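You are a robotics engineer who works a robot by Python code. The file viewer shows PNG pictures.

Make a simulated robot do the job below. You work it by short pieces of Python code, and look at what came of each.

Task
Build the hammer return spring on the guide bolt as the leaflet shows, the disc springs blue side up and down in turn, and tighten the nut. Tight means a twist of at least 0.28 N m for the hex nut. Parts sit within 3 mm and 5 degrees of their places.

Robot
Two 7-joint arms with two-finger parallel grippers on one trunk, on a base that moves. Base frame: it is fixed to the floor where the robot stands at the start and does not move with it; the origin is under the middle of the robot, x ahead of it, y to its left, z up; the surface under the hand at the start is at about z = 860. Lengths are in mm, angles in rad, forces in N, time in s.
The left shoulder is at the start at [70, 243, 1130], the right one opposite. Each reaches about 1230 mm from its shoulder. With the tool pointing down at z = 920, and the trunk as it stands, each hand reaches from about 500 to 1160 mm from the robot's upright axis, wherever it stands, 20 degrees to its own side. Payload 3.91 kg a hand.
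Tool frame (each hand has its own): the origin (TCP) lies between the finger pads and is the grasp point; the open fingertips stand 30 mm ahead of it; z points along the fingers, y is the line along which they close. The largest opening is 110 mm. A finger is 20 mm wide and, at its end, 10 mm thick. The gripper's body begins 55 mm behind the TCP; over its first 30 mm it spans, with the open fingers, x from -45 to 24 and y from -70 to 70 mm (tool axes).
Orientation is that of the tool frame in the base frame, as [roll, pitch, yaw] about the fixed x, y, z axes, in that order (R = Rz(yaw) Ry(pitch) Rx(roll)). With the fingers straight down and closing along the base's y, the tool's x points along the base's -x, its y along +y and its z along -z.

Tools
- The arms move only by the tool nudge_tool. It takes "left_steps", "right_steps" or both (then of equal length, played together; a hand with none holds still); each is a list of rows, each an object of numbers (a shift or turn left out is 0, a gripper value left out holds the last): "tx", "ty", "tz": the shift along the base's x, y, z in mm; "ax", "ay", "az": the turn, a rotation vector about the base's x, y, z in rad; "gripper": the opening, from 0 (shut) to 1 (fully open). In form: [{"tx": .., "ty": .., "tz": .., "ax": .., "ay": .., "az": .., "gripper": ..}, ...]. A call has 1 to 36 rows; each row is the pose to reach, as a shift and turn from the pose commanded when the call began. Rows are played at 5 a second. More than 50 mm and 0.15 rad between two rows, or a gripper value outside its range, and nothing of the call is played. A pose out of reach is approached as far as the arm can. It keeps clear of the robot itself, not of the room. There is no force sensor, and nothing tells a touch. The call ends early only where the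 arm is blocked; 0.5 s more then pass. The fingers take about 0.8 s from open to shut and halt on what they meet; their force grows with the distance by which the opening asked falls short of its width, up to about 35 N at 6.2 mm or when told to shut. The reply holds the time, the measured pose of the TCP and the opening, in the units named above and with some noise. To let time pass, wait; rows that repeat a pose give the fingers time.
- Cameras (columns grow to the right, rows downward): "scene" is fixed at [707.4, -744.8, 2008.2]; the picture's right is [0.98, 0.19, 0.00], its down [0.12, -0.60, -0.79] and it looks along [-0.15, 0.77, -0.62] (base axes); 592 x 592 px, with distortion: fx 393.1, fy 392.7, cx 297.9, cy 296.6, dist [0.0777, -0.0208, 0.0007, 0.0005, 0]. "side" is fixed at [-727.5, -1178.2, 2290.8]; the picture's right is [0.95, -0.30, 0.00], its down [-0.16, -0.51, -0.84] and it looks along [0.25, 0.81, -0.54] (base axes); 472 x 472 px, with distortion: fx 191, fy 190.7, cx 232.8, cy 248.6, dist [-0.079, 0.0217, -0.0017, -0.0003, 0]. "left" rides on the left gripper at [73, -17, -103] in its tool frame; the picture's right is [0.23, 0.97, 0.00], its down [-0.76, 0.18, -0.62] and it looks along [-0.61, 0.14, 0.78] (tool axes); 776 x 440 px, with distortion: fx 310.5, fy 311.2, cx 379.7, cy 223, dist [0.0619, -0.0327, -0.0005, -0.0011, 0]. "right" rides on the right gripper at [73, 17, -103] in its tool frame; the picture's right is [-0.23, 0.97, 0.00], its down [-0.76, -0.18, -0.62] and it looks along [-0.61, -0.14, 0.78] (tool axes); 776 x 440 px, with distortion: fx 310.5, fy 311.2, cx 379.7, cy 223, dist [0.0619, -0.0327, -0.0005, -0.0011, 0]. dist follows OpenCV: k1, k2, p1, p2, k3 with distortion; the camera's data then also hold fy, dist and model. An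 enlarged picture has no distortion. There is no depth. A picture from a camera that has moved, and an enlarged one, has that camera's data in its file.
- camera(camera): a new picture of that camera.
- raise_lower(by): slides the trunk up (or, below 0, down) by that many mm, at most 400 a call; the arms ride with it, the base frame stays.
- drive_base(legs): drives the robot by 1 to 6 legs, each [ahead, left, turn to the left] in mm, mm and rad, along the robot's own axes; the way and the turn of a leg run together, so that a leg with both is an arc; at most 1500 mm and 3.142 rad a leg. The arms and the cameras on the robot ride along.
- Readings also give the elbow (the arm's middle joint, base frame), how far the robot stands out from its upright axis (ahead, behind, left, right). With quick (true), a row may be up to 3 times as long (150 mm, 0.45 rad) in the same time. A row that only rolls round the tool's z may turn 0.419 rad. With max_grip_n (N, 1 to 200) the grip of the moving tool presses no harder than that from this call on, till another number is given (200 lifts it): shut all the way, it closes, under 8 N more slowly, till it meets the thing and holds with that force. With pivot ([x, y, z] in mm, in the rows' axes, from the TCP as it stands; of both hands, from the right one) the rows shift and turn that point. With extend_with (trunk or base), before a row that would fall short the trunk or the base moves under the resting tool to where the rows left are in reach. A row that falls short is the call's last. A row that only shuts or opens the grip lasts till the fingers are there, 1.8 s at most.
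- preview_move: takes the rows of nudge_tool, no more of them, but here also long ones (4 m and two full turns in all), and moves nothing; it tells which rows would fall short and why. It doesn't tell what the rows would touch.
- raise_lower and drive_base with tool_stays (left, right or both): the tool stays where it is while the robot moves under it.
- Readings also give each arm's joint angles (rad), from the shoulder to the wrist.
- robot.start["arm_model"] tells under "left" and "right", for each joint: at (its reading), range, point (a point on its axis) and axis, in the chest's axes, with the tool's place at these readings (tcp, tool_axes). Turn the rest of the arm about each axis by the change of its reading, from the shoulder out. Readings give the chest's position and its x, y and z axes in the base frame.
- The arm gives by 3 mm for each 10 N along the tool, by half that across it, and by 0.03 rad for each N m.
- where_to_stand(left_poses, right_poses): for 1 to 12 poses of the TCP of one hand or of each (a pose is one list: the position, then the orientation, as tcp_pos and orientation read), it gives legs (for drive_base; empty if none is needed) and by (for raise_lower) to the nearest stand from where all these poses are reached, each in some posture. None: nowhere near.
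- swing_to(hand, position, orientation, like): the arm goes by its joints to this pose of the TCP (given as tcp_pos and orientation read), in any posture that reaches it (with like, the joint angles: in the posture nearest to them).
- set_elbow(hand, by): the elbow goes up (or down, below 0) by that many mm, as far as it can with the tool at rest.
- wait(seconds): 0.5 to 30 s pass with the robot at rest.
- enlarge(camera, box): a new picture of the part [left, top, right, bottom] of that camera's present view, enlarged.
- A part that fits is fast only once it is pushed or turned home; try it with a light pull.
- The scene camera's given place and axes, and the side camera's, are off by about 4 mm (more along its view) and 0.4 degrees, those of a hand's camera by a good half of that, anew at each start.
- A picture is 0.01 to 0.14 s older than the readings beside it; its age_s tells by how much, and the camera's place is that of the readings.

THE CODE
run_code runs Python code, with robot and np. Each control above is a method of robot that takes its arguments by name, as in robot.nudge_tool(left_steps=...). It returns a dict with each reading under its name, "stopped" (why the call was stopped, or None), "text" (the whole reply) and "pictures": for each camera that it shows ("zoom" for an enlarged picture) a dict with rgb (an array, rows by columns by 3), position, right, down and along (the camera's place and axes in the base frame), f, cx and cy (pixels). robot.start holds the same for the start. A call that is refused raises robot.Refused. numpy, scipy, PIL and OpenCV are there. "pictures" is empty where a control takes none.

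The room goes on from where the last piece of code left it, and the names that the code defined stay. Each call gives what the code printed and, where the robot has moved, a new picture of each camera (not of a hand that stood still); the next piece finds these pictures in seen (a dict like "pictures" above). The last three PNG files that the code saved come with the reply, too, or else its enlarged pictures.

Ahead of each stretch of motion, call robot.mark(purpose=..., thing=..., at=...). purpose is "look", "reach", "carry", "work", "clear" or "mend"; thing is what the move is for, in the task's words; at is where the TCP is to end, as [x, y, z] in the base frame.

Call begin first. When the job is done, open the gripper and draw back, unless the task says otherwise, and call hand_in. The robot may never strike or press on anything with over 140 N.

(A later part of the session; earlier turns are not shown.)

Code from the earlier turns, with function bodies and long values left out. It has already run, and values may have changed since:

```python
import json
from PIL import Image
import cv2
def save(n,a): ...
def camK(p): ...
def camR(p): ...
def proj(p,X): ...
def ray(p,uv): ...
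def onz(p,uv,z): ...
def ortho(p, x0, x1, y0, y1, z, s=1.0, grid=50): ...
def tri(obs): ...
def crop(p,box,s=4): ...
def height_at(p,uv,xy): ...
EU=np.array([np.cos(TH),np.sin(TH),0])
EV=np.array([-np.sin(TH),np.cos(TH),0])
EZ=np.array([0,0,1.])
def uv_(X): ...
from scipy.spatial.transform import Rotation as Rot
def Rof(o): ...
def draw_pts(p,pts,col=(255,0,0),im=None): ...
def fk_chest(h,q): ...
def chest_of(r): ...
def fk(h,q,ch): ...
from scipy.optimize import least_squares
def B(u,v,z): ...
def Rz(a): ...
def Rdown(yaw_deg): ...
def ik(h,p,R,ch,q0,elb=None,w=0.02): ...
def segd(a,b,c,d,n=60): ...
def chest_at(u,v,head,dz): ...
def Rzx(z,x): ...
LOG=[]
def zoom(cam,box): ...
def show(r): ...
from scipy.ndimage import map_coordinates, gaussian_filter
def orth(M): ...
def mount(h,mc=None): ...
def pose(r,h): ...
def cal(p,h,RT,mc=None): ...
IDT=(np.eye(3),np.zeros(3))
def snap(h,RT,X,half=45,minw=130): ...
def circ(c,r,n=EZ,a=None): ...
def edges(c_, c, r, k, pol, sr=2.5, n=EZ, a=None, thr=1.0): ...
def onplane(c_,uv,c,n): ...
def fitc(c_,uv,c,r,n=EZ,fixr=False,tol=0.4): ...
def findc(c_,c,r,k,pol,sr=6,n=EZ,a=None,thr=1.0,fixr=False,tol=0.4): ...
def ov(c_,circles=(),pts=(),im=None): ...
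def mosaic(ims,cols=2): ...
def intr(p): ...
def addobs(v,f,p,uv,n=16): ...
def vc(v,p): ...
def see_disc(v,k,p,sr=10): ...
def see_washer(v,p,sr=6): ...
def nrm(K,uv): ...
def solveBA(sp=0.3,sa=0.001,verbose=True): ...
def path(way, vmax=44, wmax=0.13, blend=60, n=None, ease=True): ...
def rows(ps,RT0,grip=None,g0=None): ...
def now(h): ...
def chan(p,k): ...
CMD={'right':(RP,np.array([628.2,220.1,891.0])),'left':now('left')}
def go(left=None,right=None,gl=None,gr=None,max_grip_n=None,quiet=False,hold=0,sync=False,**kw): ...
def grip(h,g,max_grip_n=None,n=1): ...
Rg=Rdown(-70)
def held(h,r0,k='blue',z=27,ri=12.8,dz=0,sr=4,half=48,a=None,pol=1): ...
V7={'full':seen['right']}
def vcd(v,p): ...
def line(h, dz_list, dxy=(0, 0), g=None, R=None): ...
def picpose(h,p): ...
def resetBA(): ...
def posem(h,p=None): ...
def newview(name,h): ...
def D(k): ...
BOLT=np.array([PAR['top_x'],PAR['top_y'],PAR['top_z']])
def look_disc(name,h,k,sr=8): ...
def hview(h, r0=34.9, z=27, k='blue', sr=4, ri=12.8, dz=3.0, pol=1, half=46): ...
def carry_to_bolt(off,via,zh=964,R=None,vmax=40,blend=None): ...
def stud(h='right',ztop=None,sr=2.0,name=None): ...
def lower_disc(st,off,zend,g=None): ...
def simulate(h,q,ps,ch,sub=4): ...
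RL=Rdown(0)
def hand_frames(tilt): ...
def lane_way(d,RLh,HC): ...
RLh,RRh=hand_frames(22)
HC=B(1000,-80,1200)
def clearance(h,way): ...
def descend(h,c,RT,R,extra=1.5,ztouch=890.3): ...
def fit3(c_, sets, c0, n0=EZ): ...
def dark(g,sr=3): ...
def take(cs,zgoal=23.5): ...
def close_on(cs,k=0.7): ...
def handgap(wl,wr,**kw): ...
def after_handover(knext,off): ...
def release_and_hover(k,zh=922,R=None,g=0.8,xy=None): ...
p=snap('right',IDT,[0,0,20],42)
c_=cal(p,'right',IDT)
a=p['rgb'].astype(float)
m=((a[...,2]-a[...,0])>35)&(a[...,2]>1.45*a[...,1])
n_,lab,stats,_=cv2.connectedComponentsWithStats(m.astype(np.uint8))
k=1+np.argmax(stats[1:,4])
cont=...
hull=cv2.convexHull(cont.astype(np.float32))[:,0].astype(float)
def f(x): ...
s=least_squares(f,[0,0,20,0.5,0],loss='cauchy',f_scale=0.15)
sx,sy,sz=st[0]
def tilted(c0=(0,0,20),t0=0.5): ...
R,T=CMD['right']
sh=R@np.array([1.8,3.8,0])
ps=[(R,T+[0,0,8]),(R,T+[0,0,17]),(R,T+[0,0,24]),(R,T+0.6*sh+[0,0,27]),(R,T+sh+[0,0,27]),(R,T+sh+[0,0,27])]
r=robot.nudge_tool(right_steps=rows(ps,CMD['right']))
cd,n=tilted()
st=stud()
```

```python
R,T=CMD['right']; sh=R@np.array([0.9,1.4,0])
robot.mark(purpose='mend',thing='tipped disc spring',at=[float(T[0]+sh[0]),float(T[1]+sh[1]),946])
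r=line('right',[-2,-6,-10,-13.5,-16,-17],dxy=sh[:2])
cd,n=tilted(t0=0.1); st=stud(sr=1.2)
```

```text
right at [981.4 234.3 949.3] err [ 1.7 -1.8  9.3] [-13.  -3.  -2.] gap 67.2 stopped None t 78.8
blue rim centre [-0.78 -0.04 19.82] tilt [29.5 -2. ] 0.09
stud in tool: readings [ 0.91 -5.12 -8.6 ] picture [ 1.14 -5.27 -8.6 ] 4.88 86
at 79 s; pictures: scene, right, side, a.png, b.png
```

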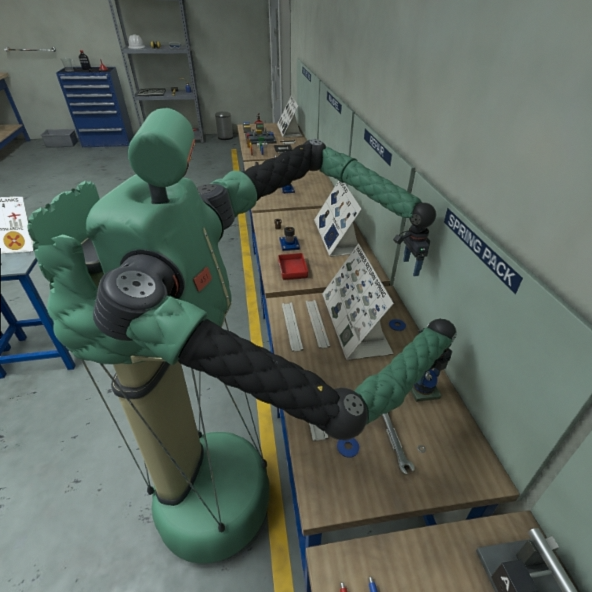

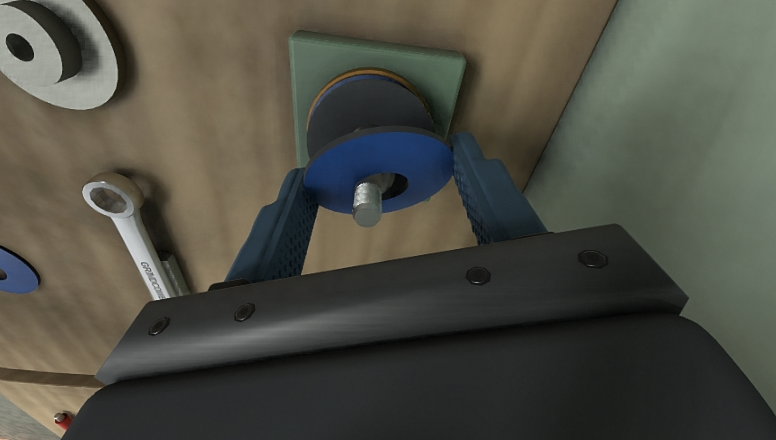

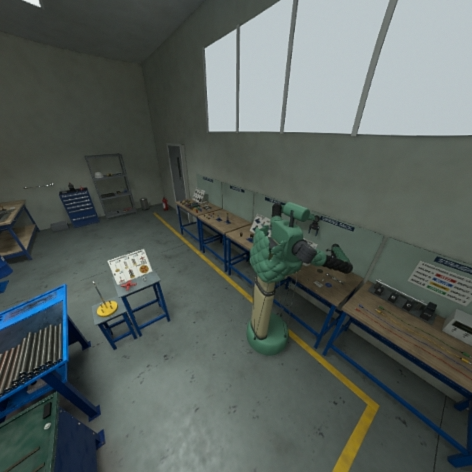

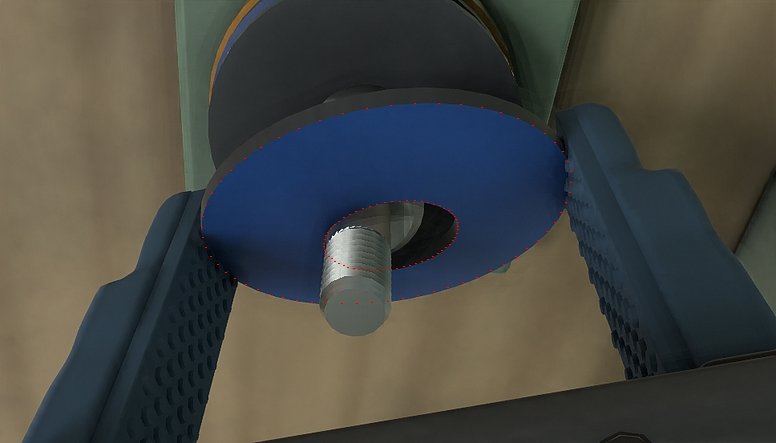

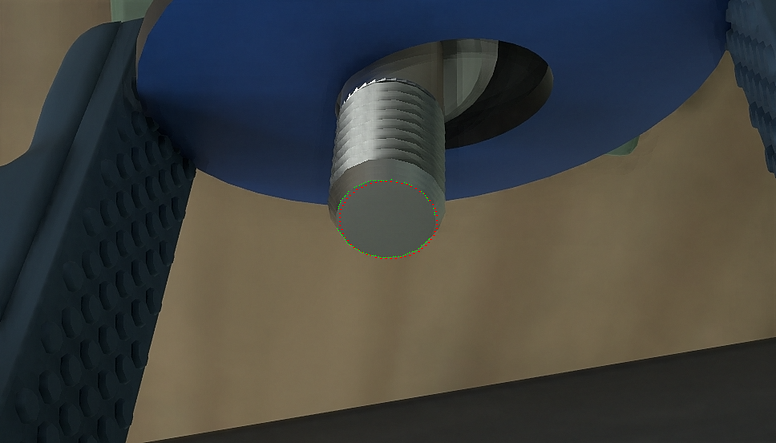

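```python
R,T=CMD['right']; spot=B(1002,-222,0)
robot.mark(purpose='mend',thing='tipped disc spring, grip anew',at=[float(spot[0]),float(spot[1]),890])
c0=T-R@np.array([1.5,5.0,0])
r=go(right=[(R,[T[0],T[1],953]),(R,[c0[0],c0[1],960]),(R,[c0[0],c0[1],1018]),(R,[spot[0],spot[1],1012]),(R,[spot[0],spot[1],908])],blend=[3,3,14,40],vmax=26)
cd,n=tilted()
dz=891.0-posem('right')[1][2]
r=line('right',[dz*0.35,dz*0.7,dz*0.95,dz-1,dz-1.5])
cd,n=tilted(t0=0.2); print(posem('right')[1])
```

```text
right rows 13 at [1016.2  135.   907.8] err [-1.3  0.9 -0.2] [-1. -2. -1.] gap 66.9 stopped None
   q [1.087, 0.229, -1.433, 1.152, -2.018, 1.393, -1.34] elbow [680.8, -242.6, 1206.3] chest z 1449.8 t 82.0
blue rim centre [-0.93 -0.02 19.66] tilt [28.1 -2. ] 0.08
right at [1017.1  136.3  894.5] err [-0.4  2.2  4.2] [-2. -6. -1.] gap 67.2 stopped None t 83.3
blue rim centre [-0.76  0.02 19.  ] tilt [22.3 -1.7] 0.05
[1017.21688402  135.94727656  894.53899274]
at 83 s; pictures: scene, right, side, a.png
```

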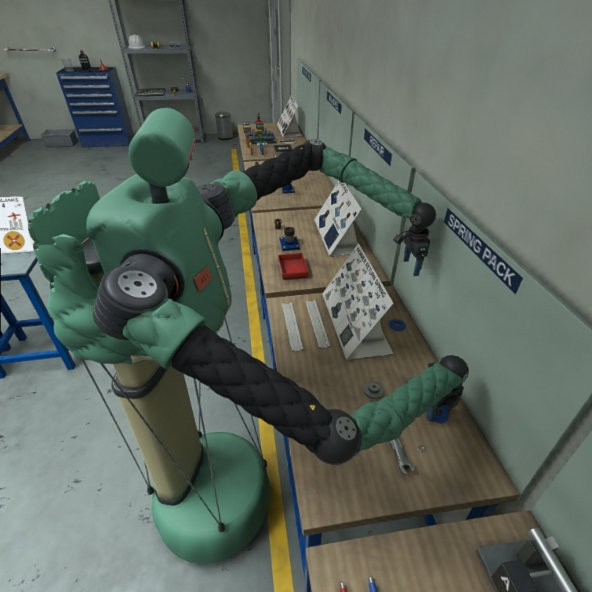

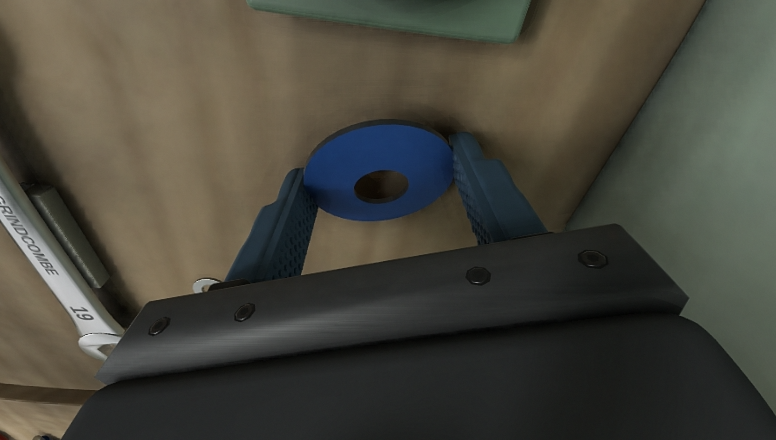

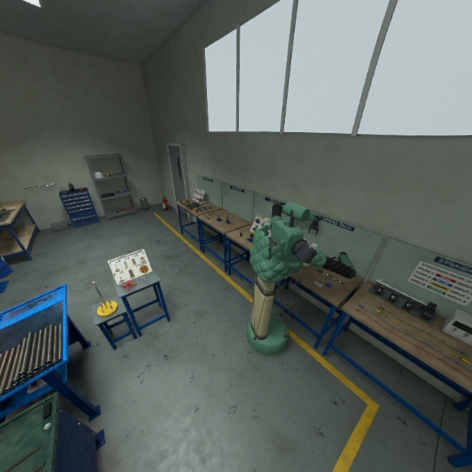

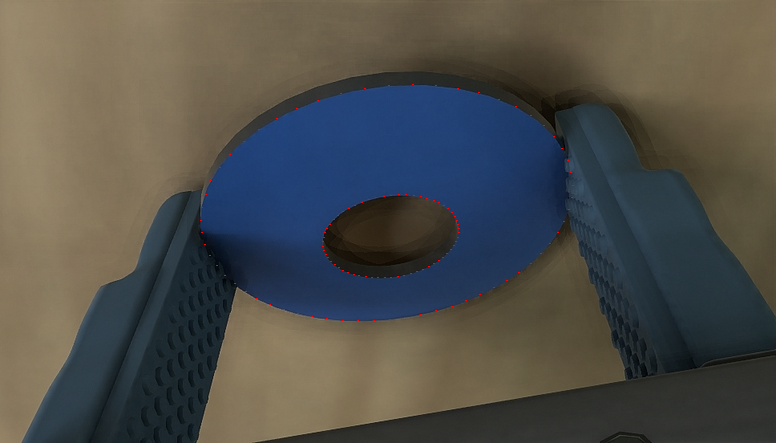

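```python
r=grip('right',0.78)
cs=hview('right',sr=7)[0]; print(posem('right')[1])
```

```text
right grip at [1017.8  134.2  890.9] err [0.3 0.1 0.6] [ 1. -1.  1.] gap 86.0 stopped None t 84.4
right in tool: at z given [ 1.35  0.41 27.  ] r 34.57 120 | by size [ 0.66  0.25 28.28] | hole [ 1.35  0.41 24.  ] 12.71 120
[1017.53232774  134.79284148  890.39897522]
at 84 s; pictures: scene, right, side, a.png
```

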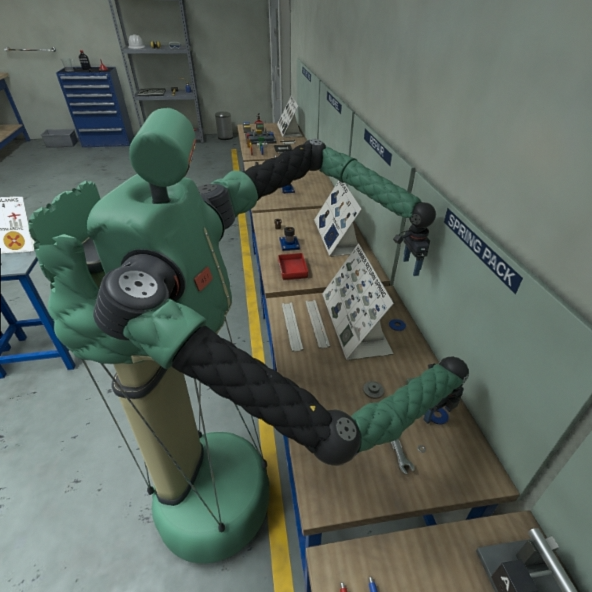

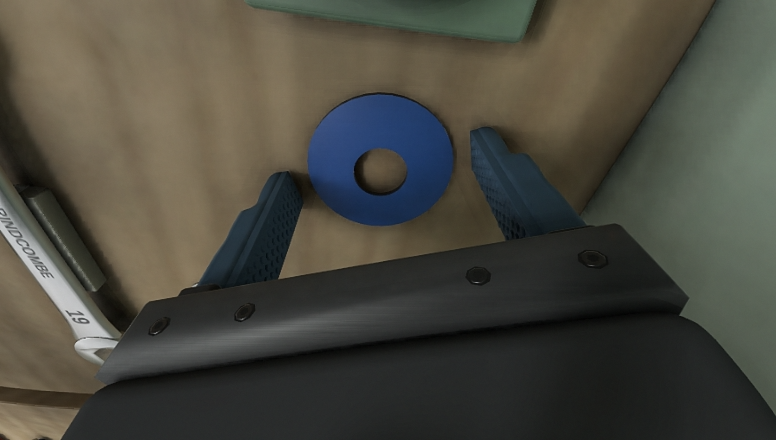

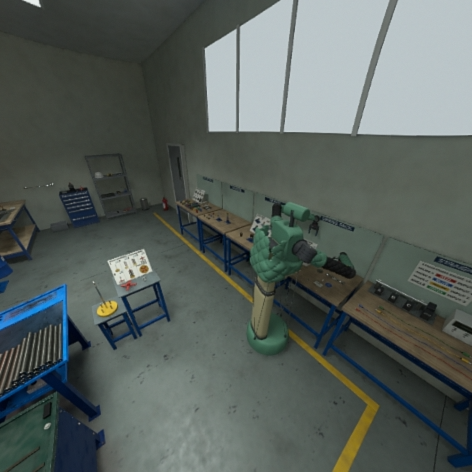

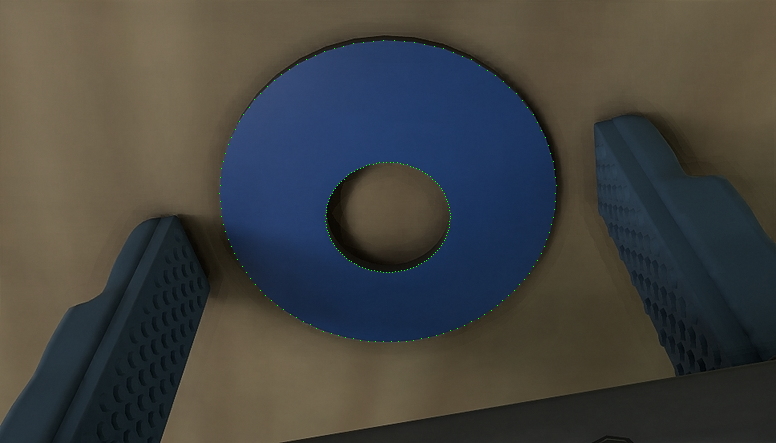

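```python
FX={'ax':0.,'ay':0.,'l':44.,'r':44.,'n':44.,'f':44.,'yaw':0.,'top':957.7}
def flines(F):
    eu=Rz(F['yaw'])@EU; ev=Rz(F['yaw'])@EV; c=np.array([BOLT[0],BOLT[1],0])
    return {'l':(c+879*EZ,-eu,ev,F['l']),'r':(c+879*EZ,eu,ev,F['r']),'n':(c+860.5*EZ,ev,eu,F['n']),'f':(c+879*EZ,-ev,eu,F['f'])}
def plate_edges(p,RT,sr=4):
    c_=cal(p,'right',RT); a=gaussian_filter(p['rgb'].astype(float),(0.6,0.6,0)); g=(a[...,1]-a[...,0])/(a[...,1]+a[...,0]+1); out={}
    b=(a[...,2]-a[...,1])/(a[...,1]+a[...,2]+1); Hh,Ww=g.shape
    for k,(c,n,t,o) in flines(FX).items():
        pts=[]
        for s in np.linspace(-38,38,39):
            uv=proj(c_,c+t*s+n*np.linspace(o-sr,o+sr,81)[:,None])
            if uv.min()<2 or uv[:,0].max()>Ww-3 or uv[:,1].max()>Hh-3: continue
            v=map_coordinates(g,[uv[:,1],uv[:,0]],order=1); vb=map_coordinates(b,[uv[:,1],uv[:,0]],order=1)
            i_,o_=v[:10].mean(),v[-10:].mean()
            if i_<0.04 or o_>-0.025 or o_<-0.13 or vb.max()>0.0 or v.min()<-0.16: continue
            j=np.where(v<(i_+o_)/2)[0][0]
            if j<1: continue
            fr=(v[j-1]-(i_+o_)/2)/(v[j-1]-v[j]); pts.append(uv[j-1]+fr*(uv[j]-uv[j-1]))
        if len(pts)>=5: out[k]=np.array(pts)
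    return out
def fres(F,RT,d,p,E,studray):
    R=Rot.from_rotvec(d[3:]).as_matrix()@RT[0]; T=RT[1]+d[:3]; c_=cal(p,'right',(R,T)); L=flines(F); out=[d[:3]/0.8,d[3:]/0.0012]
    for k,rr in E.items():
        c,n,t,o=L[k]; v=rr@camR(c_); X=c_['position']+v*((c[2]-c_['position'][2])/v[:,2])[:,None]; e=((X-c)@n-o)
        out.append(np.tanh(e/0.6)*0.6/0.25)
    if studray is not None:
        o=mount('right')[1]; q=R.T@(np.array([BOLT[0],BOLT[1],F['top']])-T)-o; out.append(np.cross(q,studray)/0.06)
    return np.concatenate(out)
def sray(q): v=np.array(q,float)-mount('right')[1]; return v/np.linalg.norm(v)
FV=[]; ims=[]
known={(978.1,233.9):[-0.2,-1.91,5.74],(976.5,232.9):[-0.66,-0.03,8.84],(974.9,235.5):[-3.33,-0.39,6.16],(976.5,231.4):[1.0,-0.36,-16.76],(981.4,234.3):[1.14,-5.27,-8.6],(975.4,232.4):onplane(cal(V7['top'],'right',IDT),np.array([[373.5,217]]),[0,0,41.4],EZ)[0]}
for i,r in enumerate(LOG):
    T=np.array(r['right_tcp_pos'])
    if np.linalg.norm(T[:2]-BOLT[:2])<10 and T[2]<1010 and 'right' in r['pictures']:
        p=r['pictures']['right']; R,T=pose(r,'right'); Rp,Tp=picpose('right',p); RT=(orth(R+Rp),(T+Tp)/2); E=plate_edges(p,RT)
        q=known.get((round(float(T[0]),1),round(float(T[1]),1)))
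        FV.append((i,RT,p,{k:nrm(intr(p),uv) for k,uv in E.items()},None if q is None else sray(q))); print(i,T,{k:len(v) for k,v in E.items()},q is not None)
        if len(ims)<4: ims.append(ov(p,[],list(E.values()))[:300,250:550])
save('a.png',cv2.resize(mosaic(ims),None,fx=2,fy=2,interpolation=cv2.INTER_NEAREST))
```

```text
Traceback (most recent call last):
  File "code62", line 40, in <module>
    save('a.png',cv2.resize(mosaic(ims),None,fx=2,fy=2,interpolation=cv2.INTER_NEAREST))
                            ~~~~~~^^^^^
  File "code17", line 77, in mosaic
    h=max(i.shape[0] for i in ims); w=max(i.shape[1] for i in ims); rows=(len(ims)+cols-1)//cols
ValueError: max() iterable argument is empty
at 84 s; pictures: none, as the robot has not moved
```

```python
import os
fs=sorted(os.listdir('.')); print(len(fs),[f for f in fs if 'zoom' not in f][:120])
f=[f for f in fs if 'right' in f]
if f: im=Image.open(f[-1]); print(f[-1],im.size,im.info)
```

```text
10 ['.link', '.mark', '.new', '.shown', 'a.png', 'b.png', 'c.png', 'now.json', 'pics', 'printed.txt']
at 84 s; pictures: none, as the robot has not moved
```

```python
fs=sorted(os.listdir('pics')); print(len(fs),[f for f in fs if 'zoom' not in f][:150])
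f=[f for f in fs if 'right' in f and f.endswith('png')]
if f: im=Image.open('pics/'+f[-1]); print(f[-1],im.size,im.info)
```

```text
578 ['000_left.json', '000_left.png', '000_right.json', '000_right.png', '000_scene.json', '000_scene.png', '000_side.json', '000_side.png', '001_left.json', '001_left.png', '001_right.json', '001_right.png', '001_scene.json', '001_scene.png', '001_side.json', '001_side.png', '021_left.json', '021_left.png', '021_right.json', '021_right.png', '021_scene.json', '021_scene.png', '021_side.json', '021_side.png', '022_right.json', '022_right.png', '023_right.json', '023_right.png', '024_right.json', '024_right.png', '025_right.json', '025_right.png', '036_left.json', '036_left.png', '036_right.json', '036_right.png', '036_scene.json', '036_scene.png', '036_side.json', '036_side.png', '045_left.json', '045_left.png', '045_right.json', '045_right.png', '045_scene.json', '045_scene.png', '045_side.json', '045_side.png', '065_left.json', '065_left.png', '065_right.json', '065_right.png', '065_scene.json', '065_scene.png', '065_side.json', '065_side.png', '070_left.json', '070_left.png', '070_right.json', '070_right.png', '070_scene.json', '070_scene.png', '070_side.json', '070_side.png', '077_left.json', '077_left.png', '077_right.json', '077_right.png', '077_scene.json', '077_scene.png', '077_side.json', '077_side.png', '084_left.json', '084_left.png', '084_right.json', '084_right.png', '084_scene.json', '084_scene.png', '084_side.json', '084_side.png', '090_left.json', '090_left.png', '090_right.json', '090_right.png', '090_scene.json', '090_scene.png', '090_side.json', '090_side.png', '095_left.json', '095_left.png', '095_right.json', '095_right.png', '095_scene.json', '095_scene.png', '095_side.json', '095_side.png', '101_left.json', '101_left.png',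 '101_right.json', '101_right.png', '101_scene.json', '101_scene.png', '101_side.json', '101_side.png', '108_right.json', '108_right.png', '111_left.json', '111_left.png', '111_right.json', '111_right.png', '111_scene.json', '111_scene.png', '111_side.json', '111_side.png', '114_right.json', '114_right.png', '115_left.json', '115_left.png', '115_right.json', '115_right.png', '115_scene.json', '115_scene.png', '115_side.json', '115_side.png', '119_right.json', '119_right.png', '120_right.json', '120_right.png', '122_left.json', '122_left.png', '122_right.json', '122_right.png', '122_scene.json', '122_scene.png', '122_side.json', '122_side.png', '125_right.json', '125_right.png', '127_left.json', '127_left.png', '127_right.json', '127_right.png', '127_scene.json', '127_scene.png', '127_side.json', '127_side.png', '130_right.json', '130_right.png', '131_left.json', '131_left.png']
229_right.png (776, 440) {}
at 84 s; pictures: none, as the robot has not moved
```

```python
def loadpic(n):
    d=json.load(open('pics/'+n+'.json')); d={k:(np.array(v) if isinstance(v,list) else v) for k,v in d.items()}; d['rgb']=np.array(Image.open('pics/'+n+'.png').convert('RGB')); return d
names=[f[:-5] for f in fs if f.endswith('_right.json')]; PJ={n:json.load(open('pics/'+n+'.json')) for n in names}; print(PJ[names[-1]])
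FV=[]; ims=[]; seenpos=set()
cands=[(i,pose(r,'right')) for i,r in enumerate(LOG) if np.linalg.norm(np.array(r['right_tcp_pos'])[:2]-BOLT[:2])<10 and r['right_tcp_pos'][2]<1010]
last=0
for n in names:
    key=tuple(PJ[n]['position'])
    if key in seenpos: continue
    seenpos.add(key); p=loadpic(n); Rp,Tp=picpose('right',p)
    ds=[np.linalg.norm(RT[1]-Tp) if i>last else 99 for i,RT in cands]; j=int(np.argmin(ds))
    if ds[j]>4: continue
    i,(R,T)=cands[j]; last=i; RT=(orth(R+Rp),(T+Tp)/2); E=plate_edges(p,RT)
    q=known.get((round(float(T[0]),1),round(float(T[1]),1)))
    FV.append((i,RT,p,{k:nrm(intr(p),uv) for k,uv in E.items()},None if q is None else sray(q))); print(n,i,T,round(ds[j],1),{k:len(v) for k,v in E.items()},q is not None)
    if len(ims)<4: ims.append(ov(p,[],list(E.values()))[:300,250:550])
save('a.png',cv2.resize(mosaic(ims),None,fx=2,fy=2,interpolation=cv2.INTER_NEAREST))
def solveF():
    keys=['l','r','n','f','yaw','top']
    def res(x):
        F=dict(FX,**dict(zip(keys,x[:6]))); return np.concatenate([fres(F,RT,x[6+6*k:12+6*k],p,E,sr_) for k,(i,RT,p,E,sr_) in enumerate(FV)])
    x0=np.r_[[FX[k] for k in keys],np.concatenate([fitF(RT,p,E,None)[0] for i,RT,p,E,sr_ in FV])]
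    s=least_squares(res,x0,x_scale='jac'); FX.update(dict(zip(keys,s.x[:6]))); sd=np.sqrt(np.diag(np.linalg.inv(s.jac.T@s.jac)))
    print('cost',round(s.cost,1),len(s.fun),{k:(round(FX[k],3),round(sd[j],3)) for j,k in enumerate(keys)})
    for k,(i,RT,p,E,sr_) in enumerate(FV):
        d=s.x[6+6*k:12+6*k]; R=Rot.from_rotvec(d[3:]).as_matrix()@RT[0]; T=RT[1]+d[:3]
        print(i,T.round(1),d[:3].round(1),(d[3:]*1000).round(1),'guide top in tool',(R.T@(np.array([BOLT[0],BOLT[1],926])-T)).round(2))
def fitF(RT,p,E,sr_):
    def soft(d):
        R=Rot.from_rotvec(d[3:]).as_matrix()@RT[0]; c_=cal(p,'right',(R,RT[1]+d[:3])); L=flines(FX); out=[d[:3]/1.5,d[3:]/0.0012]
        for k,rr in E.items():
            c,n,t,o=L[k]; v=rr@camR(c_); X=c_['position']+v*((c[2]-c_['position'][2])/v[:,2])[:,None]; out.append(np.array([np.median((X-c)@n-o)/0.2]))
        return np.concatenate(out)
    d0=least_squares(soft,np.zeros(6),x_scale=[1,1,1,1e-3,1e-3,1e-3]).x
    s=least_squares(lambda d:fres(FX,RT,d,p,E,sr_),d0,x_scale=[1,1,1,1e-3,1e-3,1e-3]); return s.x,s.cost
solveF(); solveF()
```

```text
{'position': [983.5, 202.3, 992.9], 'right': [0.8929, 0.4503, -0.0003], 'down': [0.3519, -0.6973, 0.6244], 'along': [0.2809, -0.5576, -0.7811], 'f': 310.5, 'cx': 379.7, 'cy': 223.0, 'fy': 311.2, 'dist': [0.0619, -0.0327, -0.0005, -0.0011, 0], 'model': 'radial', 'age_s': 0.025}
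095_right 8 [975.4 232.4 999.7] 2.2 {'l': 24, 'r': 19, 'n': 39, 'f': 10} True
101_right 9 [977.4 234.4 914.9] 1.6 {'l': 22, 'r': 21, 'n': 39, 'f': 21} False
125_right 15 [978.1 233.9 963.3] 0.9 {'l': 23, 'r': 13, 'n': 39} True
130_right 16 [976.3 231.4 918.3] 0.8 {'l': 24, 'r': 19, 'n': 39, 'f': 18} False
176_right 29 [976.5 232.9 966.3] 1.2 {'l': 24, 'r': 16, 'n': 39} True
181_right 30 [977.7 231.7 922.2] 1.7 {'l': 25, 'r': 21, 'n': 39, 'f': 18} False
197_right 35 [974.9 235.5 963.3] 1.7 {'l': 22, 'r': 15, 'n': 39} True
202_right 36 [976.5 231.4 941.4] 2.9 {'l': 28, 'r': 19, 'n': 39, 'f': 8} True
211_right 37 [979.4 233.2 958.4] 2.3 {'l': 33, 'r': 16, 'n': 39} False
216_right 38 [981.4 234.3 949.3] 1.1 {'l': 33, 'r': 16, 'n': 39} True
cost 146.4 976 {'l': (np.float64(44.686), np.float64(0.079)), 'r': (np.float64(44.39), np.float64(0.091)), 'n': (np.float64(43.843), np.float64(0.216)), 'f': (np.float64(43.855), np.float64(0.258)), 'yaw': (np.float64(0.001), np.float64(0.001)), 'top': (np.float64(957.621), np.float64(0.38))}
8 [976.3 233.  999. ] [ 1.1 -0.5 -0.7] [0.5 0.1 0.4] guide top in tool [-1.19 -0.17 73.02]
9 [976.2 234.  914.8] [-0.5 -0.6  0.2] [-0.3 -0.5  1.3] guide top in tool [ -1.65  -0.78 -11.19]
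15 [977.8 234.  963.9] [-0.2 -0.3  0.5] [ 0.2  0.7 -0.5] guide top in tool [-0.66 -2.14 37.88]
16 [976.6 231.3 917.7] [ 0.4 -0.5 -0.6] [-0.5 -0.5  0.8] guide top in tool [ 0.73  0.79 -8.27]
29 [976.2 232.9 966.6] [ 0.1 -0.5  0. ] [-0.3  0.1 -0.6] guide top in tool [-0.79 -0.2  40.58]
30 [977.3 232.4 922.6] [0.4 0.3 0.3] [-0.1 -1.1  0.1] guide top in tool [ 0.37 -0.56 -3.38]
35 [974.8 235.2 963.8] [ 0.1 -1.  -0. ] [ 0.6 -0.5 -0.3] guide top in tool [-3.3  -0.49 37.85]
36 [977.2 232.3 941.8] [ 0.6 -0.4  0.9] [-1.1 -1.9  0.6] guide top in tool [ 0.34 -0.34 15.78]
37 [979.5 235.1 958.1] [0.1 0.8 0.1] [ 0.1 -0.2 -0.9] guide top in tool [-0.3  -3.95 32.09]
38 [981.4 234.8 949.2] [ 0.2 -0.   0.1] [-1.   0.5 -1. ] guide top in tool [ 1.42 -5.01 23.18]
cost 146.4 976 {'l': (np.float64(44.686), np.float64(0.079)), 'r': (np.float64(44.39), np.float64(0.091)), 'n': (np.float64(43.843), np.float64(0.216)), 'f': (np.float64(43.855), np.float64(0.258)), 'yaw': (np.float64(0.001), np.float64(0.001)), 'top': (np.float64(957.621), np.float64(0.38))}
8 [976.3 233.  999. ] [ 1.1 -0.5 -0.7] [0.5 0.1 0.4] guide top in tool [-1.19 -0.17 73.02]
9 [976.2 234.  914.8] [-0.5 -0.6  0.2] [-0.3 -0.5  1.3] guide top in tool [ -1.65  -0.78 -11.19]
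15 [977.8 234.  963.9] [-0.2 -0.3  0.5] [ 0.2  0.7 -0.5] guide top in tool [-0.66 -2.14 37.88]
16 [976.6 231.3 917.7] [ 0.4 -0.5 -0.6] [-0.5 -0.5  0.8] guide top in tool [ 0.73  0.79 -8.27]
29 [976.2 232.9 966.6] [ 0.1 -0.5  0. ] [-0.3  0.1 -0.6] guide top in tool [-0.79 -0.2  40.58]
30 [977.3 232.4 922.6] [0.4 0.3 0.3] [-0.1 -1.1  0.1] guide top in tool [ 0.37 -0.56 -3.38]
35 [974.8 235.2 963.8] [ 0.1 -1.  -0. ] [ 0.6 -0.5 -0.3] guide top in tool [-3.3  -0.49 37.85]
36 [977.2 232.3 941.8] [ 0.6 -0.4  0.9] [-1.1 -1.9  0.6] guide top in tool [ 0.34 -0.34 15.78]
37 [979.5 235.1 958.1] [0.1 0.8 0.1] [ 0.1 -0.2 -0.9] guide top in tool [-0.3  -3.95 32.09]
38 [981.4 234.8 949.2] [ 0.2 -0.   0.1] [-1.   0.5 -1. ] guide top in tool [ 1.42 -5.01 23.18]
at 84 s; pictures: a.png
```

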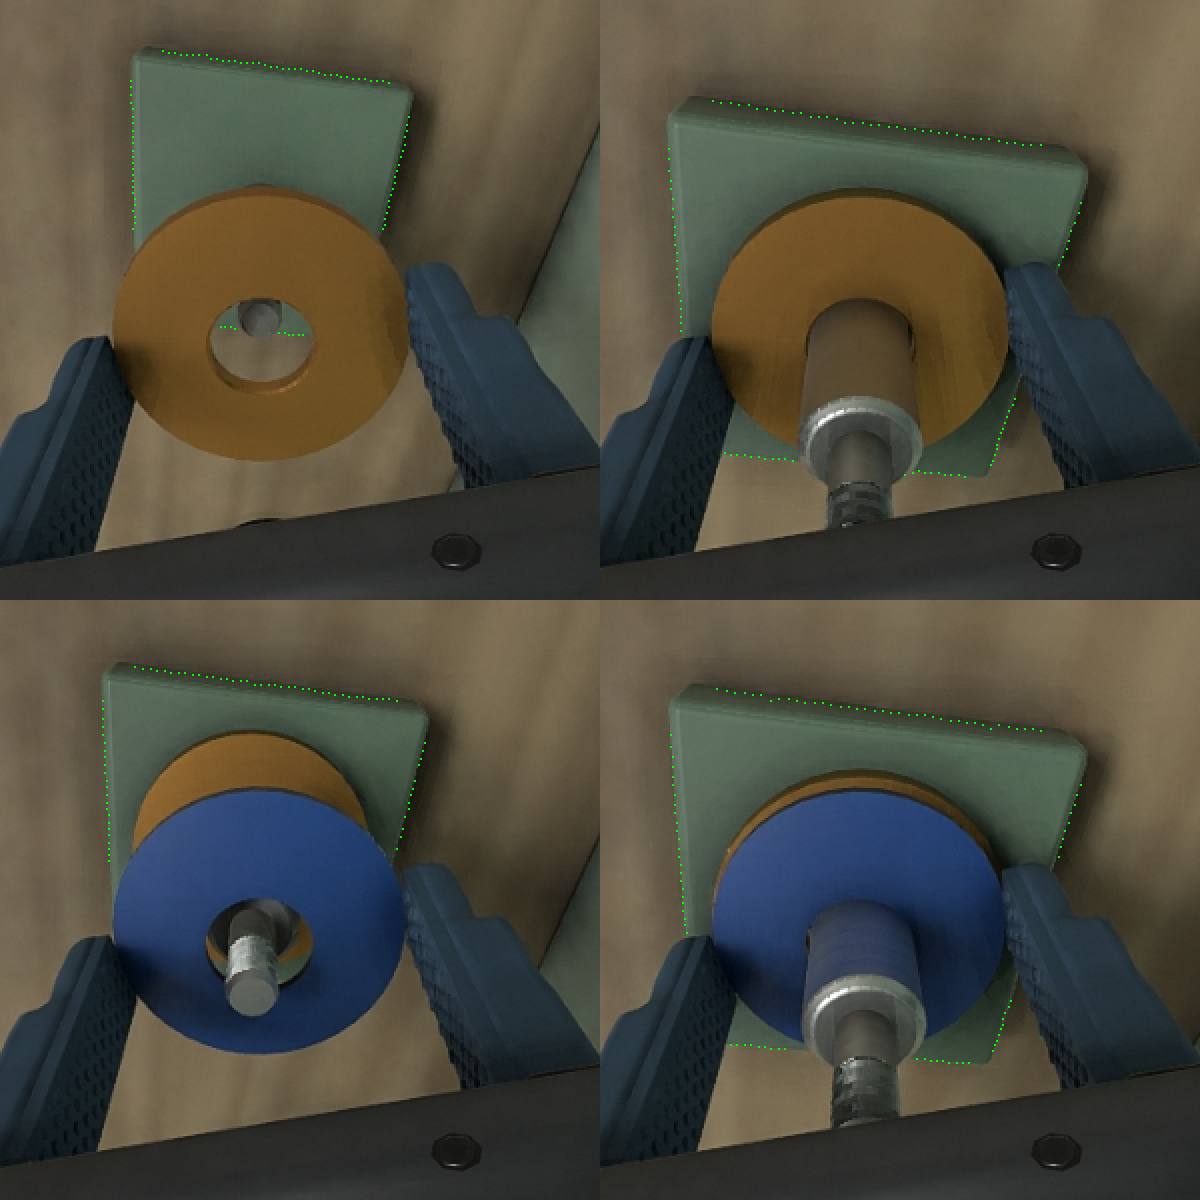

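```python
def axis_in_tool(z=926.,use_stud=True,verbose=True):
    p=robot.camera(camera='right')['pictures']['right']; RT=posem('right',p); E=plate_edges(p,RT); En={k:nrm(intr(p),uv) for k,uv in E.items()}
    d,cost=fitF(RT,p,En,None); R=Rot.from_rotvec(d[3:]).as_matrix()@RT[0]; T=RT[1]+d[:3]; g0=R.T@(np.array([BOLT[0],BOLT[1],z])-T); msg=''
    if use_stud:
        g=R.T@(np.array([BOLT[0],BOLT[1],FX['top']])-T); ps_=snap('right',IDT,g,22); c_=cal(ps_,'right',IDT)
        try:
            c=g.copy(); uv=edges(c_,c,4.88,'lum',0,0.8,thr=0.3); c,rr,uv=fitc(c_,uv,c,4.88,tol=0.07)
            uv=edges(c_,c,4.88,'lum',0,0.35,thr=0.3); c,rr,uv=fitc(c_,uv,c,4.88,tol=0.07)
            msg='stud %s r %.2f n %d'%((c-g).round(2),rr,len(uv)); save('b.png',ov(c_,[(g,4.88)],[uv]))
            if abs(rr-4.88)<0.12 and len(uv)>45:
                d,cost=fitF(RT,p,En,sray(c)); R=Rot.from_rotvec(d[3:]).as_matrix()@RT[0]; T=RT[1]+d[:3]; msg+=' used'
        except Exception as e: msg='no stud '+str(e)
    g1=R.T@(np.array([BOLT[0],BOLT[1],z])-T)
    if verbose: print('axis in tool: plate',g0.round(2),'with stud',g1.round(2),{k:len(v) for k,v in E.items()},msg,'TCP',T.round(1),'tilt mrad',(1000*R[:2,2]).round(0))
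    return g1,(R,T)
robot.mark(purpose='mend',thing='disc spring, grip anew',at=[float(x) for x in CMD['right'][1]])
r=line('right',[-1.4],g=0.7); r=grip('right',0.0); hv=hview('right'); cs=hv[0]
off=np.array([cs[0]+0.35,cs[1]+0.1])
robot.mark(purpose='carry',thing='disc spring, blue side up',at=[float(BOLT[0]),float(BOLT[1]),929])
T=CMD['right'][1]
if r['right_finger_gap']>66:
    r=carry_to_bolt(off,[(Rg,[T[0],T[1],1015])],blend=[50,16],zh=968,vmax=32)
    hv=hview('right'); g,RT=axis_in_tool()
```

```text
right at [1017.2  134.2  890.1] err [-0.3  0.1  1.2] [ 1. -1.  1.] gap 76.9 stopped None t 85.1
right grip at [1017.1  134.7  890.1] err [-0.4  0.6  1.2] [-0.  0. -2.] gap 66.9 stopped None t 86.1
right in tool: at z given [ 0.92 -0.05 27.  ] r 34.76 103 | by size [ 0.63 -0.11 27.52] | hole [ 0.92 -0.05 24.  ] 12.79 120
right rows 10 at [979.2 232.5 969.1] err [1.9 0.9 1.1] [-1.  4. -1.] gap 66.9 stopped None
   q [1.127, 0.136, -1.422, 1.218, -2.019, 1.487, -1.201] elbow [697.8, -189.6, 1219.9] chest z 1448.6 t 88.8
right in tool: at z given [ 0.95 -0.06 27.  ] r 34.73 103 | by size [ 0.6  -0.14 27.64] | hole [ 0.91 -0.09 24.  ] 12.8 103
axis in tool: plate [ 0.65 -1.96 41.62] with stud [ 0.62 -1.93 41.54] {'l': 25, 'r': 15, 'n': 39} stud [-0.12  0.04  0.  ] r 4.91 n 116 used TCP [978.6 233.1 967.5] tilt mrad [-2. -1.]
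at 89 s; pictures: scene, right, side, a.png, b.png
```

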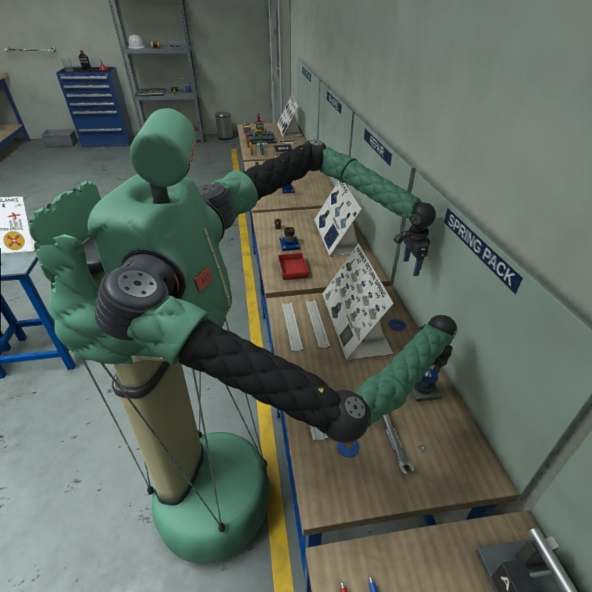

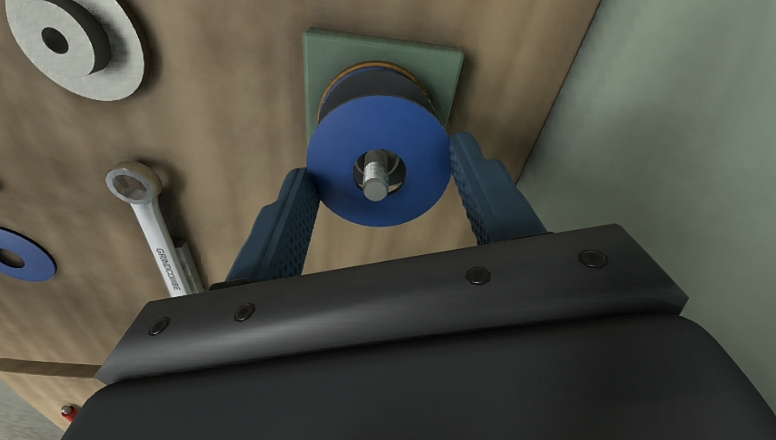

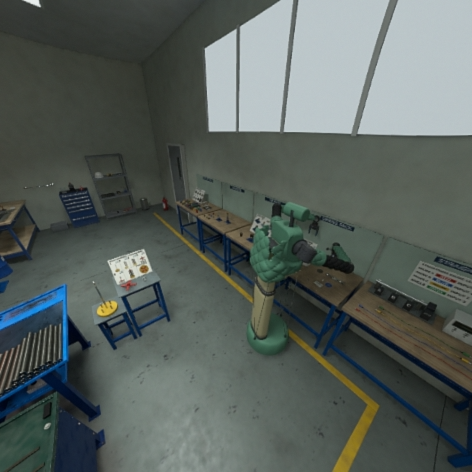

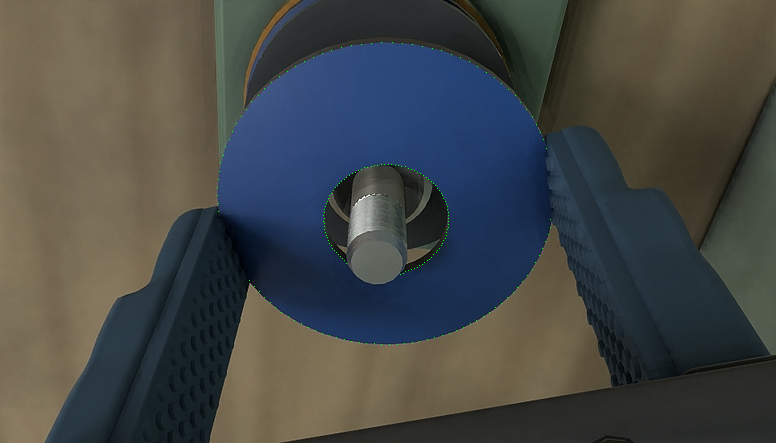

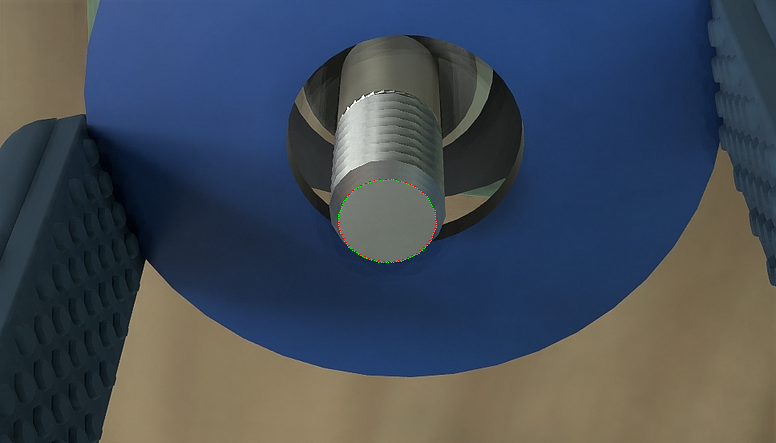

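```python
def align(g,RT,off,under,gap=3.5,k=0.8,z=926.):
    e=np.array([g[0]-off[0],g[1]-off[1],0]); d=RT[0]@e*k; dz=-(g[2]-under-gap)
    zs=[dz*0.35,dz*0.8,dz,dz] if dz<-3 else [dz,dz]
    line('right',zs,dxy=d[:2]); g,RT=axis_in_tool(z); print('   left over',(g[:2]-off[:2]).round(2),'gap',round(g[2]-under,1)); return g,RT
def ok(g,off,tx=0.6,ty=0.9): return abs(g[0]-off[0])<tx and abs(g[1]-off[1])<ty
def insert(g,RT,off,under,ztop,k=0.5):
    e=np.array([g[0]-off[0],g[1]-off[1],0]); d=RT[0]@e*k; dz=ztop+under-RT[1][2]
    zs=[z for z in[-2,-5,-8,-12,-19,-27,-35] if z>dz+2.5]+[dz+1,dz]
    r=line('right',zs,dxy=d[:2]); return axis_in_tool(use_stud=False)
off=np.array([0.85,-0.08])
g,RT=align(g,RT,off,27.3)
if ok(g,off):
    g,RT=insert(g,RT,off,30.4,899.0); hv=hview('right')
```

```text
right at [976.5 232.3 956.7] err [ 0.2  1.8 -0.6] [-2.  3. -2.] gap 66.9 stopped None t 89.7
axis in tool: plate [ 0.17  0.35 31.15] with stud [ 0.13  0.4  31.06] {'l': 22, 'r': 16, 'n': 39} stud [-0.16  0.06  0.  ] r 4.93 n 94 used TCP [976.5 232.  957.1] tilt mrad [-2. -2.]
   left over [-0.72  0.48] gap 3.8
at 90 s; pictures: scene, right, side, b.png
```

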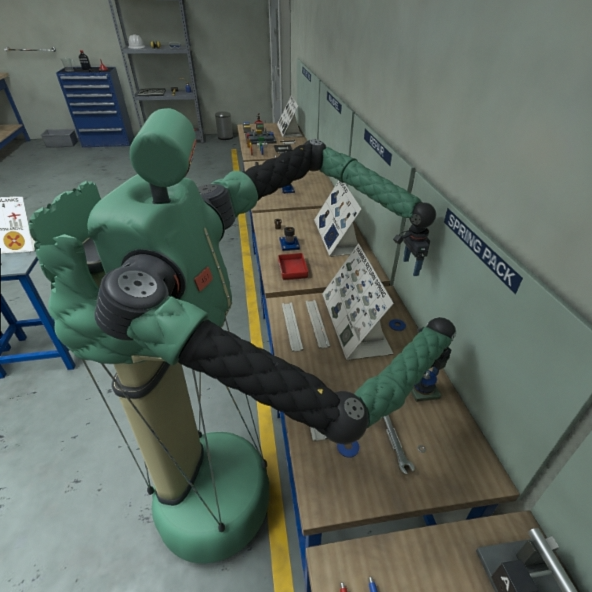

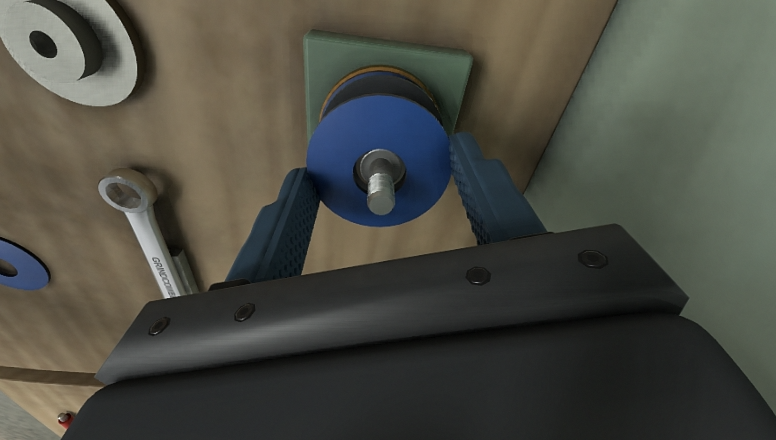

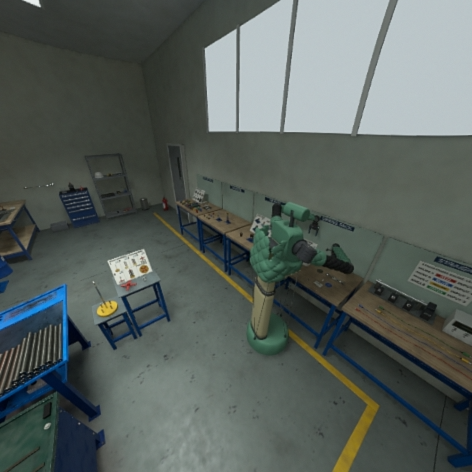

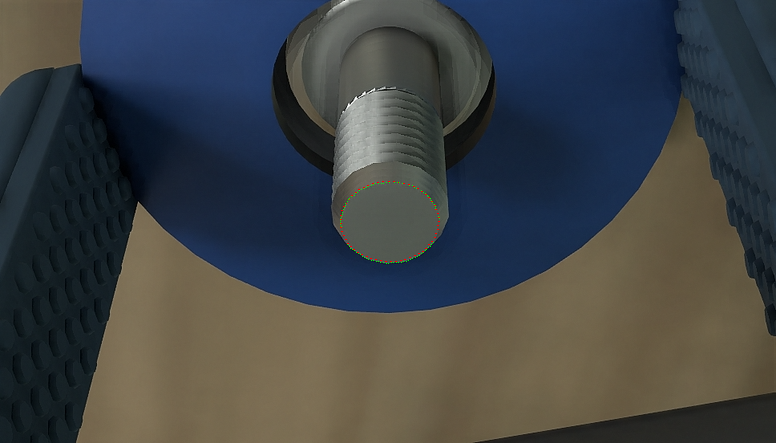

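```python
def enter(g,RT,off,under,depth=5.5,k=0.7,z=926.):
    e=np.array([g[0]-off[0],g[1]-off[1],0]); d=RT[0]@e*k; dz=-(g[2]-under+depth)
    line('right',[-0.7,dz*0.35,dz*0.68,dz],dxy=d[:2]); g2,RT2=axis_in_tool(z); short=g2[2]-(under-depth); print('   short by',round(short,1)); return g2,RT2,short
def finish(g,RT,under,ztop):
    dz=ztop+under-RT[1][2]; n=max(1,int(np.ceil(-dz/9)))
    line('right',list(np.linspace(0,dz,n+1)[1:-1])+[dz*0.93,dz]); return axis_in_tool(use_stud=False)
g,RT,short=enter(g,RT,off,27.3); hv=hview('right')
if short<2.0 and abs(hv[0][2]-27.6)<1.2:
    g,RT=finish(g,RT,30.4,899.0); hv=hview('right')
```

```text
right at [978.2 230.5 947.8] err [ 1.3  0.2 -0.2] [-2.  3. -2.] gap 66.9 stopped None t 90.8
axis in tool: plate [ 1.39  0.2  21.27] with stud [ 1.35  0.23 21.17] {'l': 23, 'r': 15, 'n': 39} stud [-0.18  0.02  0.  ] r 4.91 n 90 used TCP [977.4 231.2 947.2] tilt mrad [-2. -2.]
   short by -0.6
right in tool: at z given [ 0.93 -0.07 27.  ] r 34.75 99 | by size [ 0.62 -0.14 27.57] | hole [ 0.77  0.04 24.  ] 12.96 86
right at [978.3 231.9 931.1] err [1.4 1.6 0.9] [-1.  3. -2.] gap 66.9 stopped None t 91.7
axis in tool: plate [0.9  0.36 5.18] with stud [0.9  0.36 5.18] {'l': 27, 'r': 15, 'n': 39}  TCP [977.  231.4 931.2] tilt mrad [-1.  0.]
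right in tool: at z given [ 0.94 -0.05 27.  ] r 34.75 89 | by size [ 0.62 -0.12 27.58] | hole [ 0.5   0.18 24.  ] 13.22 55
at 92 s; pictures: scene, right, side, b.png, a.png
```

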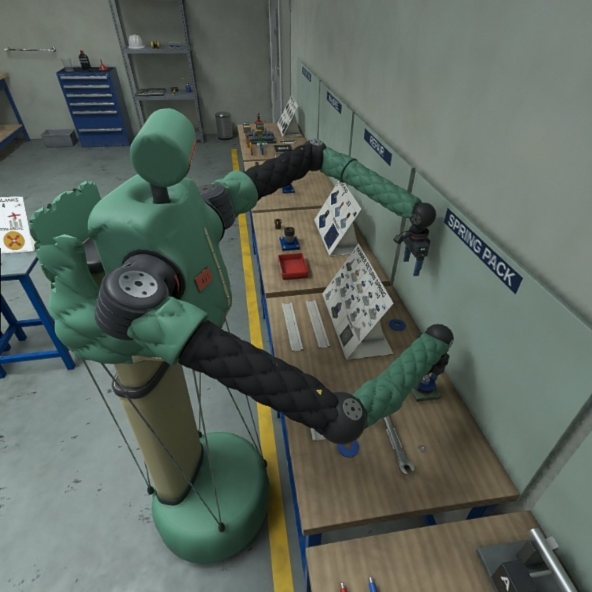

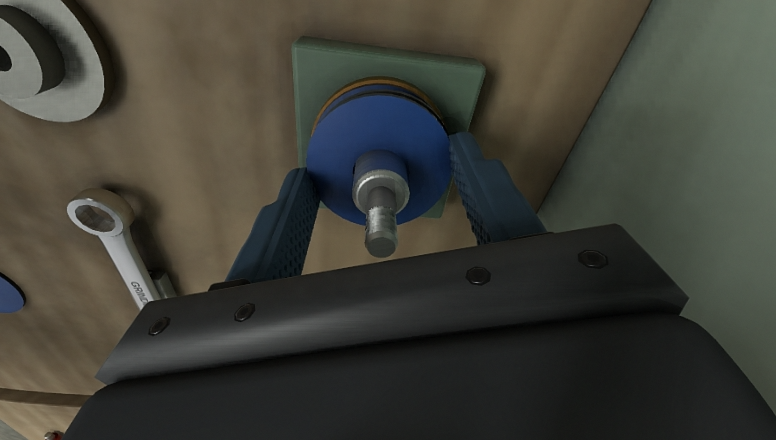

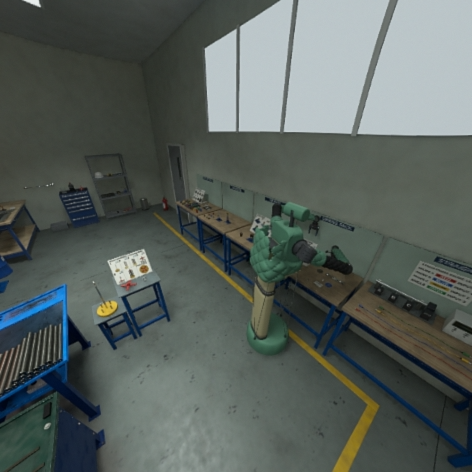

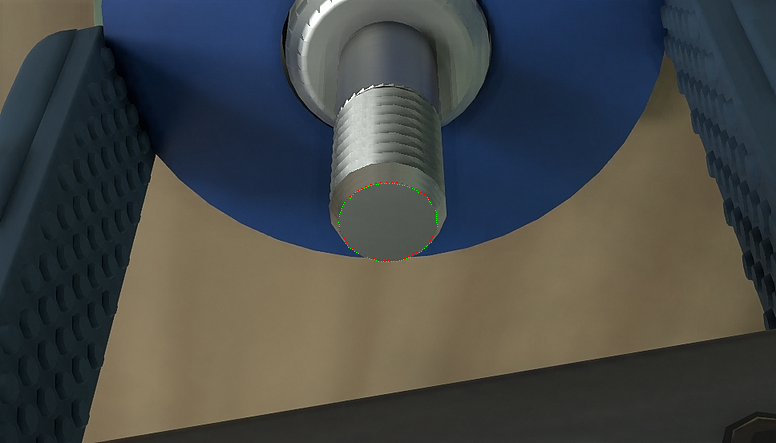

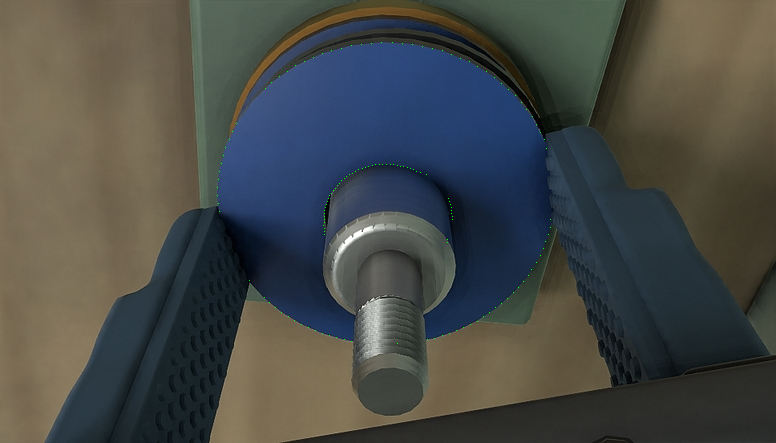

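```python
T=CMD['right'][1]
robot.mark(purpose='clear',thing='disc spring',at=[float(T[0]),float(T[1]),1010])
r=grip('right',0.8)
d=D('d2')
robot.mark(purpose='reach',thing='disc spring',at=[float(d[0]),float(d[1]),890])
r=robot.set_elbow(hand='left',by=100); LOG.append(r); show(r)
wl=[(RL,B(1037,uv_(d)[1],1100)),(RL,B(1036,uv_(d)[1],985)),(RL,np.array([d[0],d[1],922.]))]
clearance('left',wl+[(RL,np.array([d[0],d[1],890]))])
wr=[(Rg,CMD['right'][1]+[0,0,85]),(RRh,HC-100*RRh[:,2])]
handgap(wl,wr,blend=25,vmax=38,wmax=0.135)
print(now('left')[1]-CMD['left'][1])
```

```text
right grip at [975.8 229.  931.5] err [-1.1 -1.3  1.3] [-1.  3. -2.] gap 87.7 stopped None t 92.2
t 94.0 stopped None
left [896.9, 567.2, 1184.9] [1037.  226.] [3.14, 0.001, -2.79] gap 87.7 q [2.105, 1.03, -2.426, 1.77, 1.763, -1.145, 0.937] elbow [479.5, 782.0, 1579.1]
right [977.5, 231.9, 929.8] [ 998. -116.] [-3.138, -0.001, 2.267] gap 87.7 q [1.089, 0.122, -1.435, 1.173, -2.047, 1.443, -1.222] elbow [690.7, -183.3, 1204.6]
chest [151.7, 95.3, 1453.3] base [139.6, 89.4, 0.002]
foretold: least forearm-axis to leaflet 78 end q [ 1.65  0.86 -2.46  1.54  1.66 -0.74  0.97] elbow [ 581.  732. 1452.] err 0.0
hand gap [201, 188, 182, 198, 210, 227, 247, 246, 247, 244, 242, 244, 248, 255, 265, 277, 291, 299, 301]
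[ 1.0170174 -0.4430934 -0.1      ]
at 94 s; pictures: scene, right, side
```

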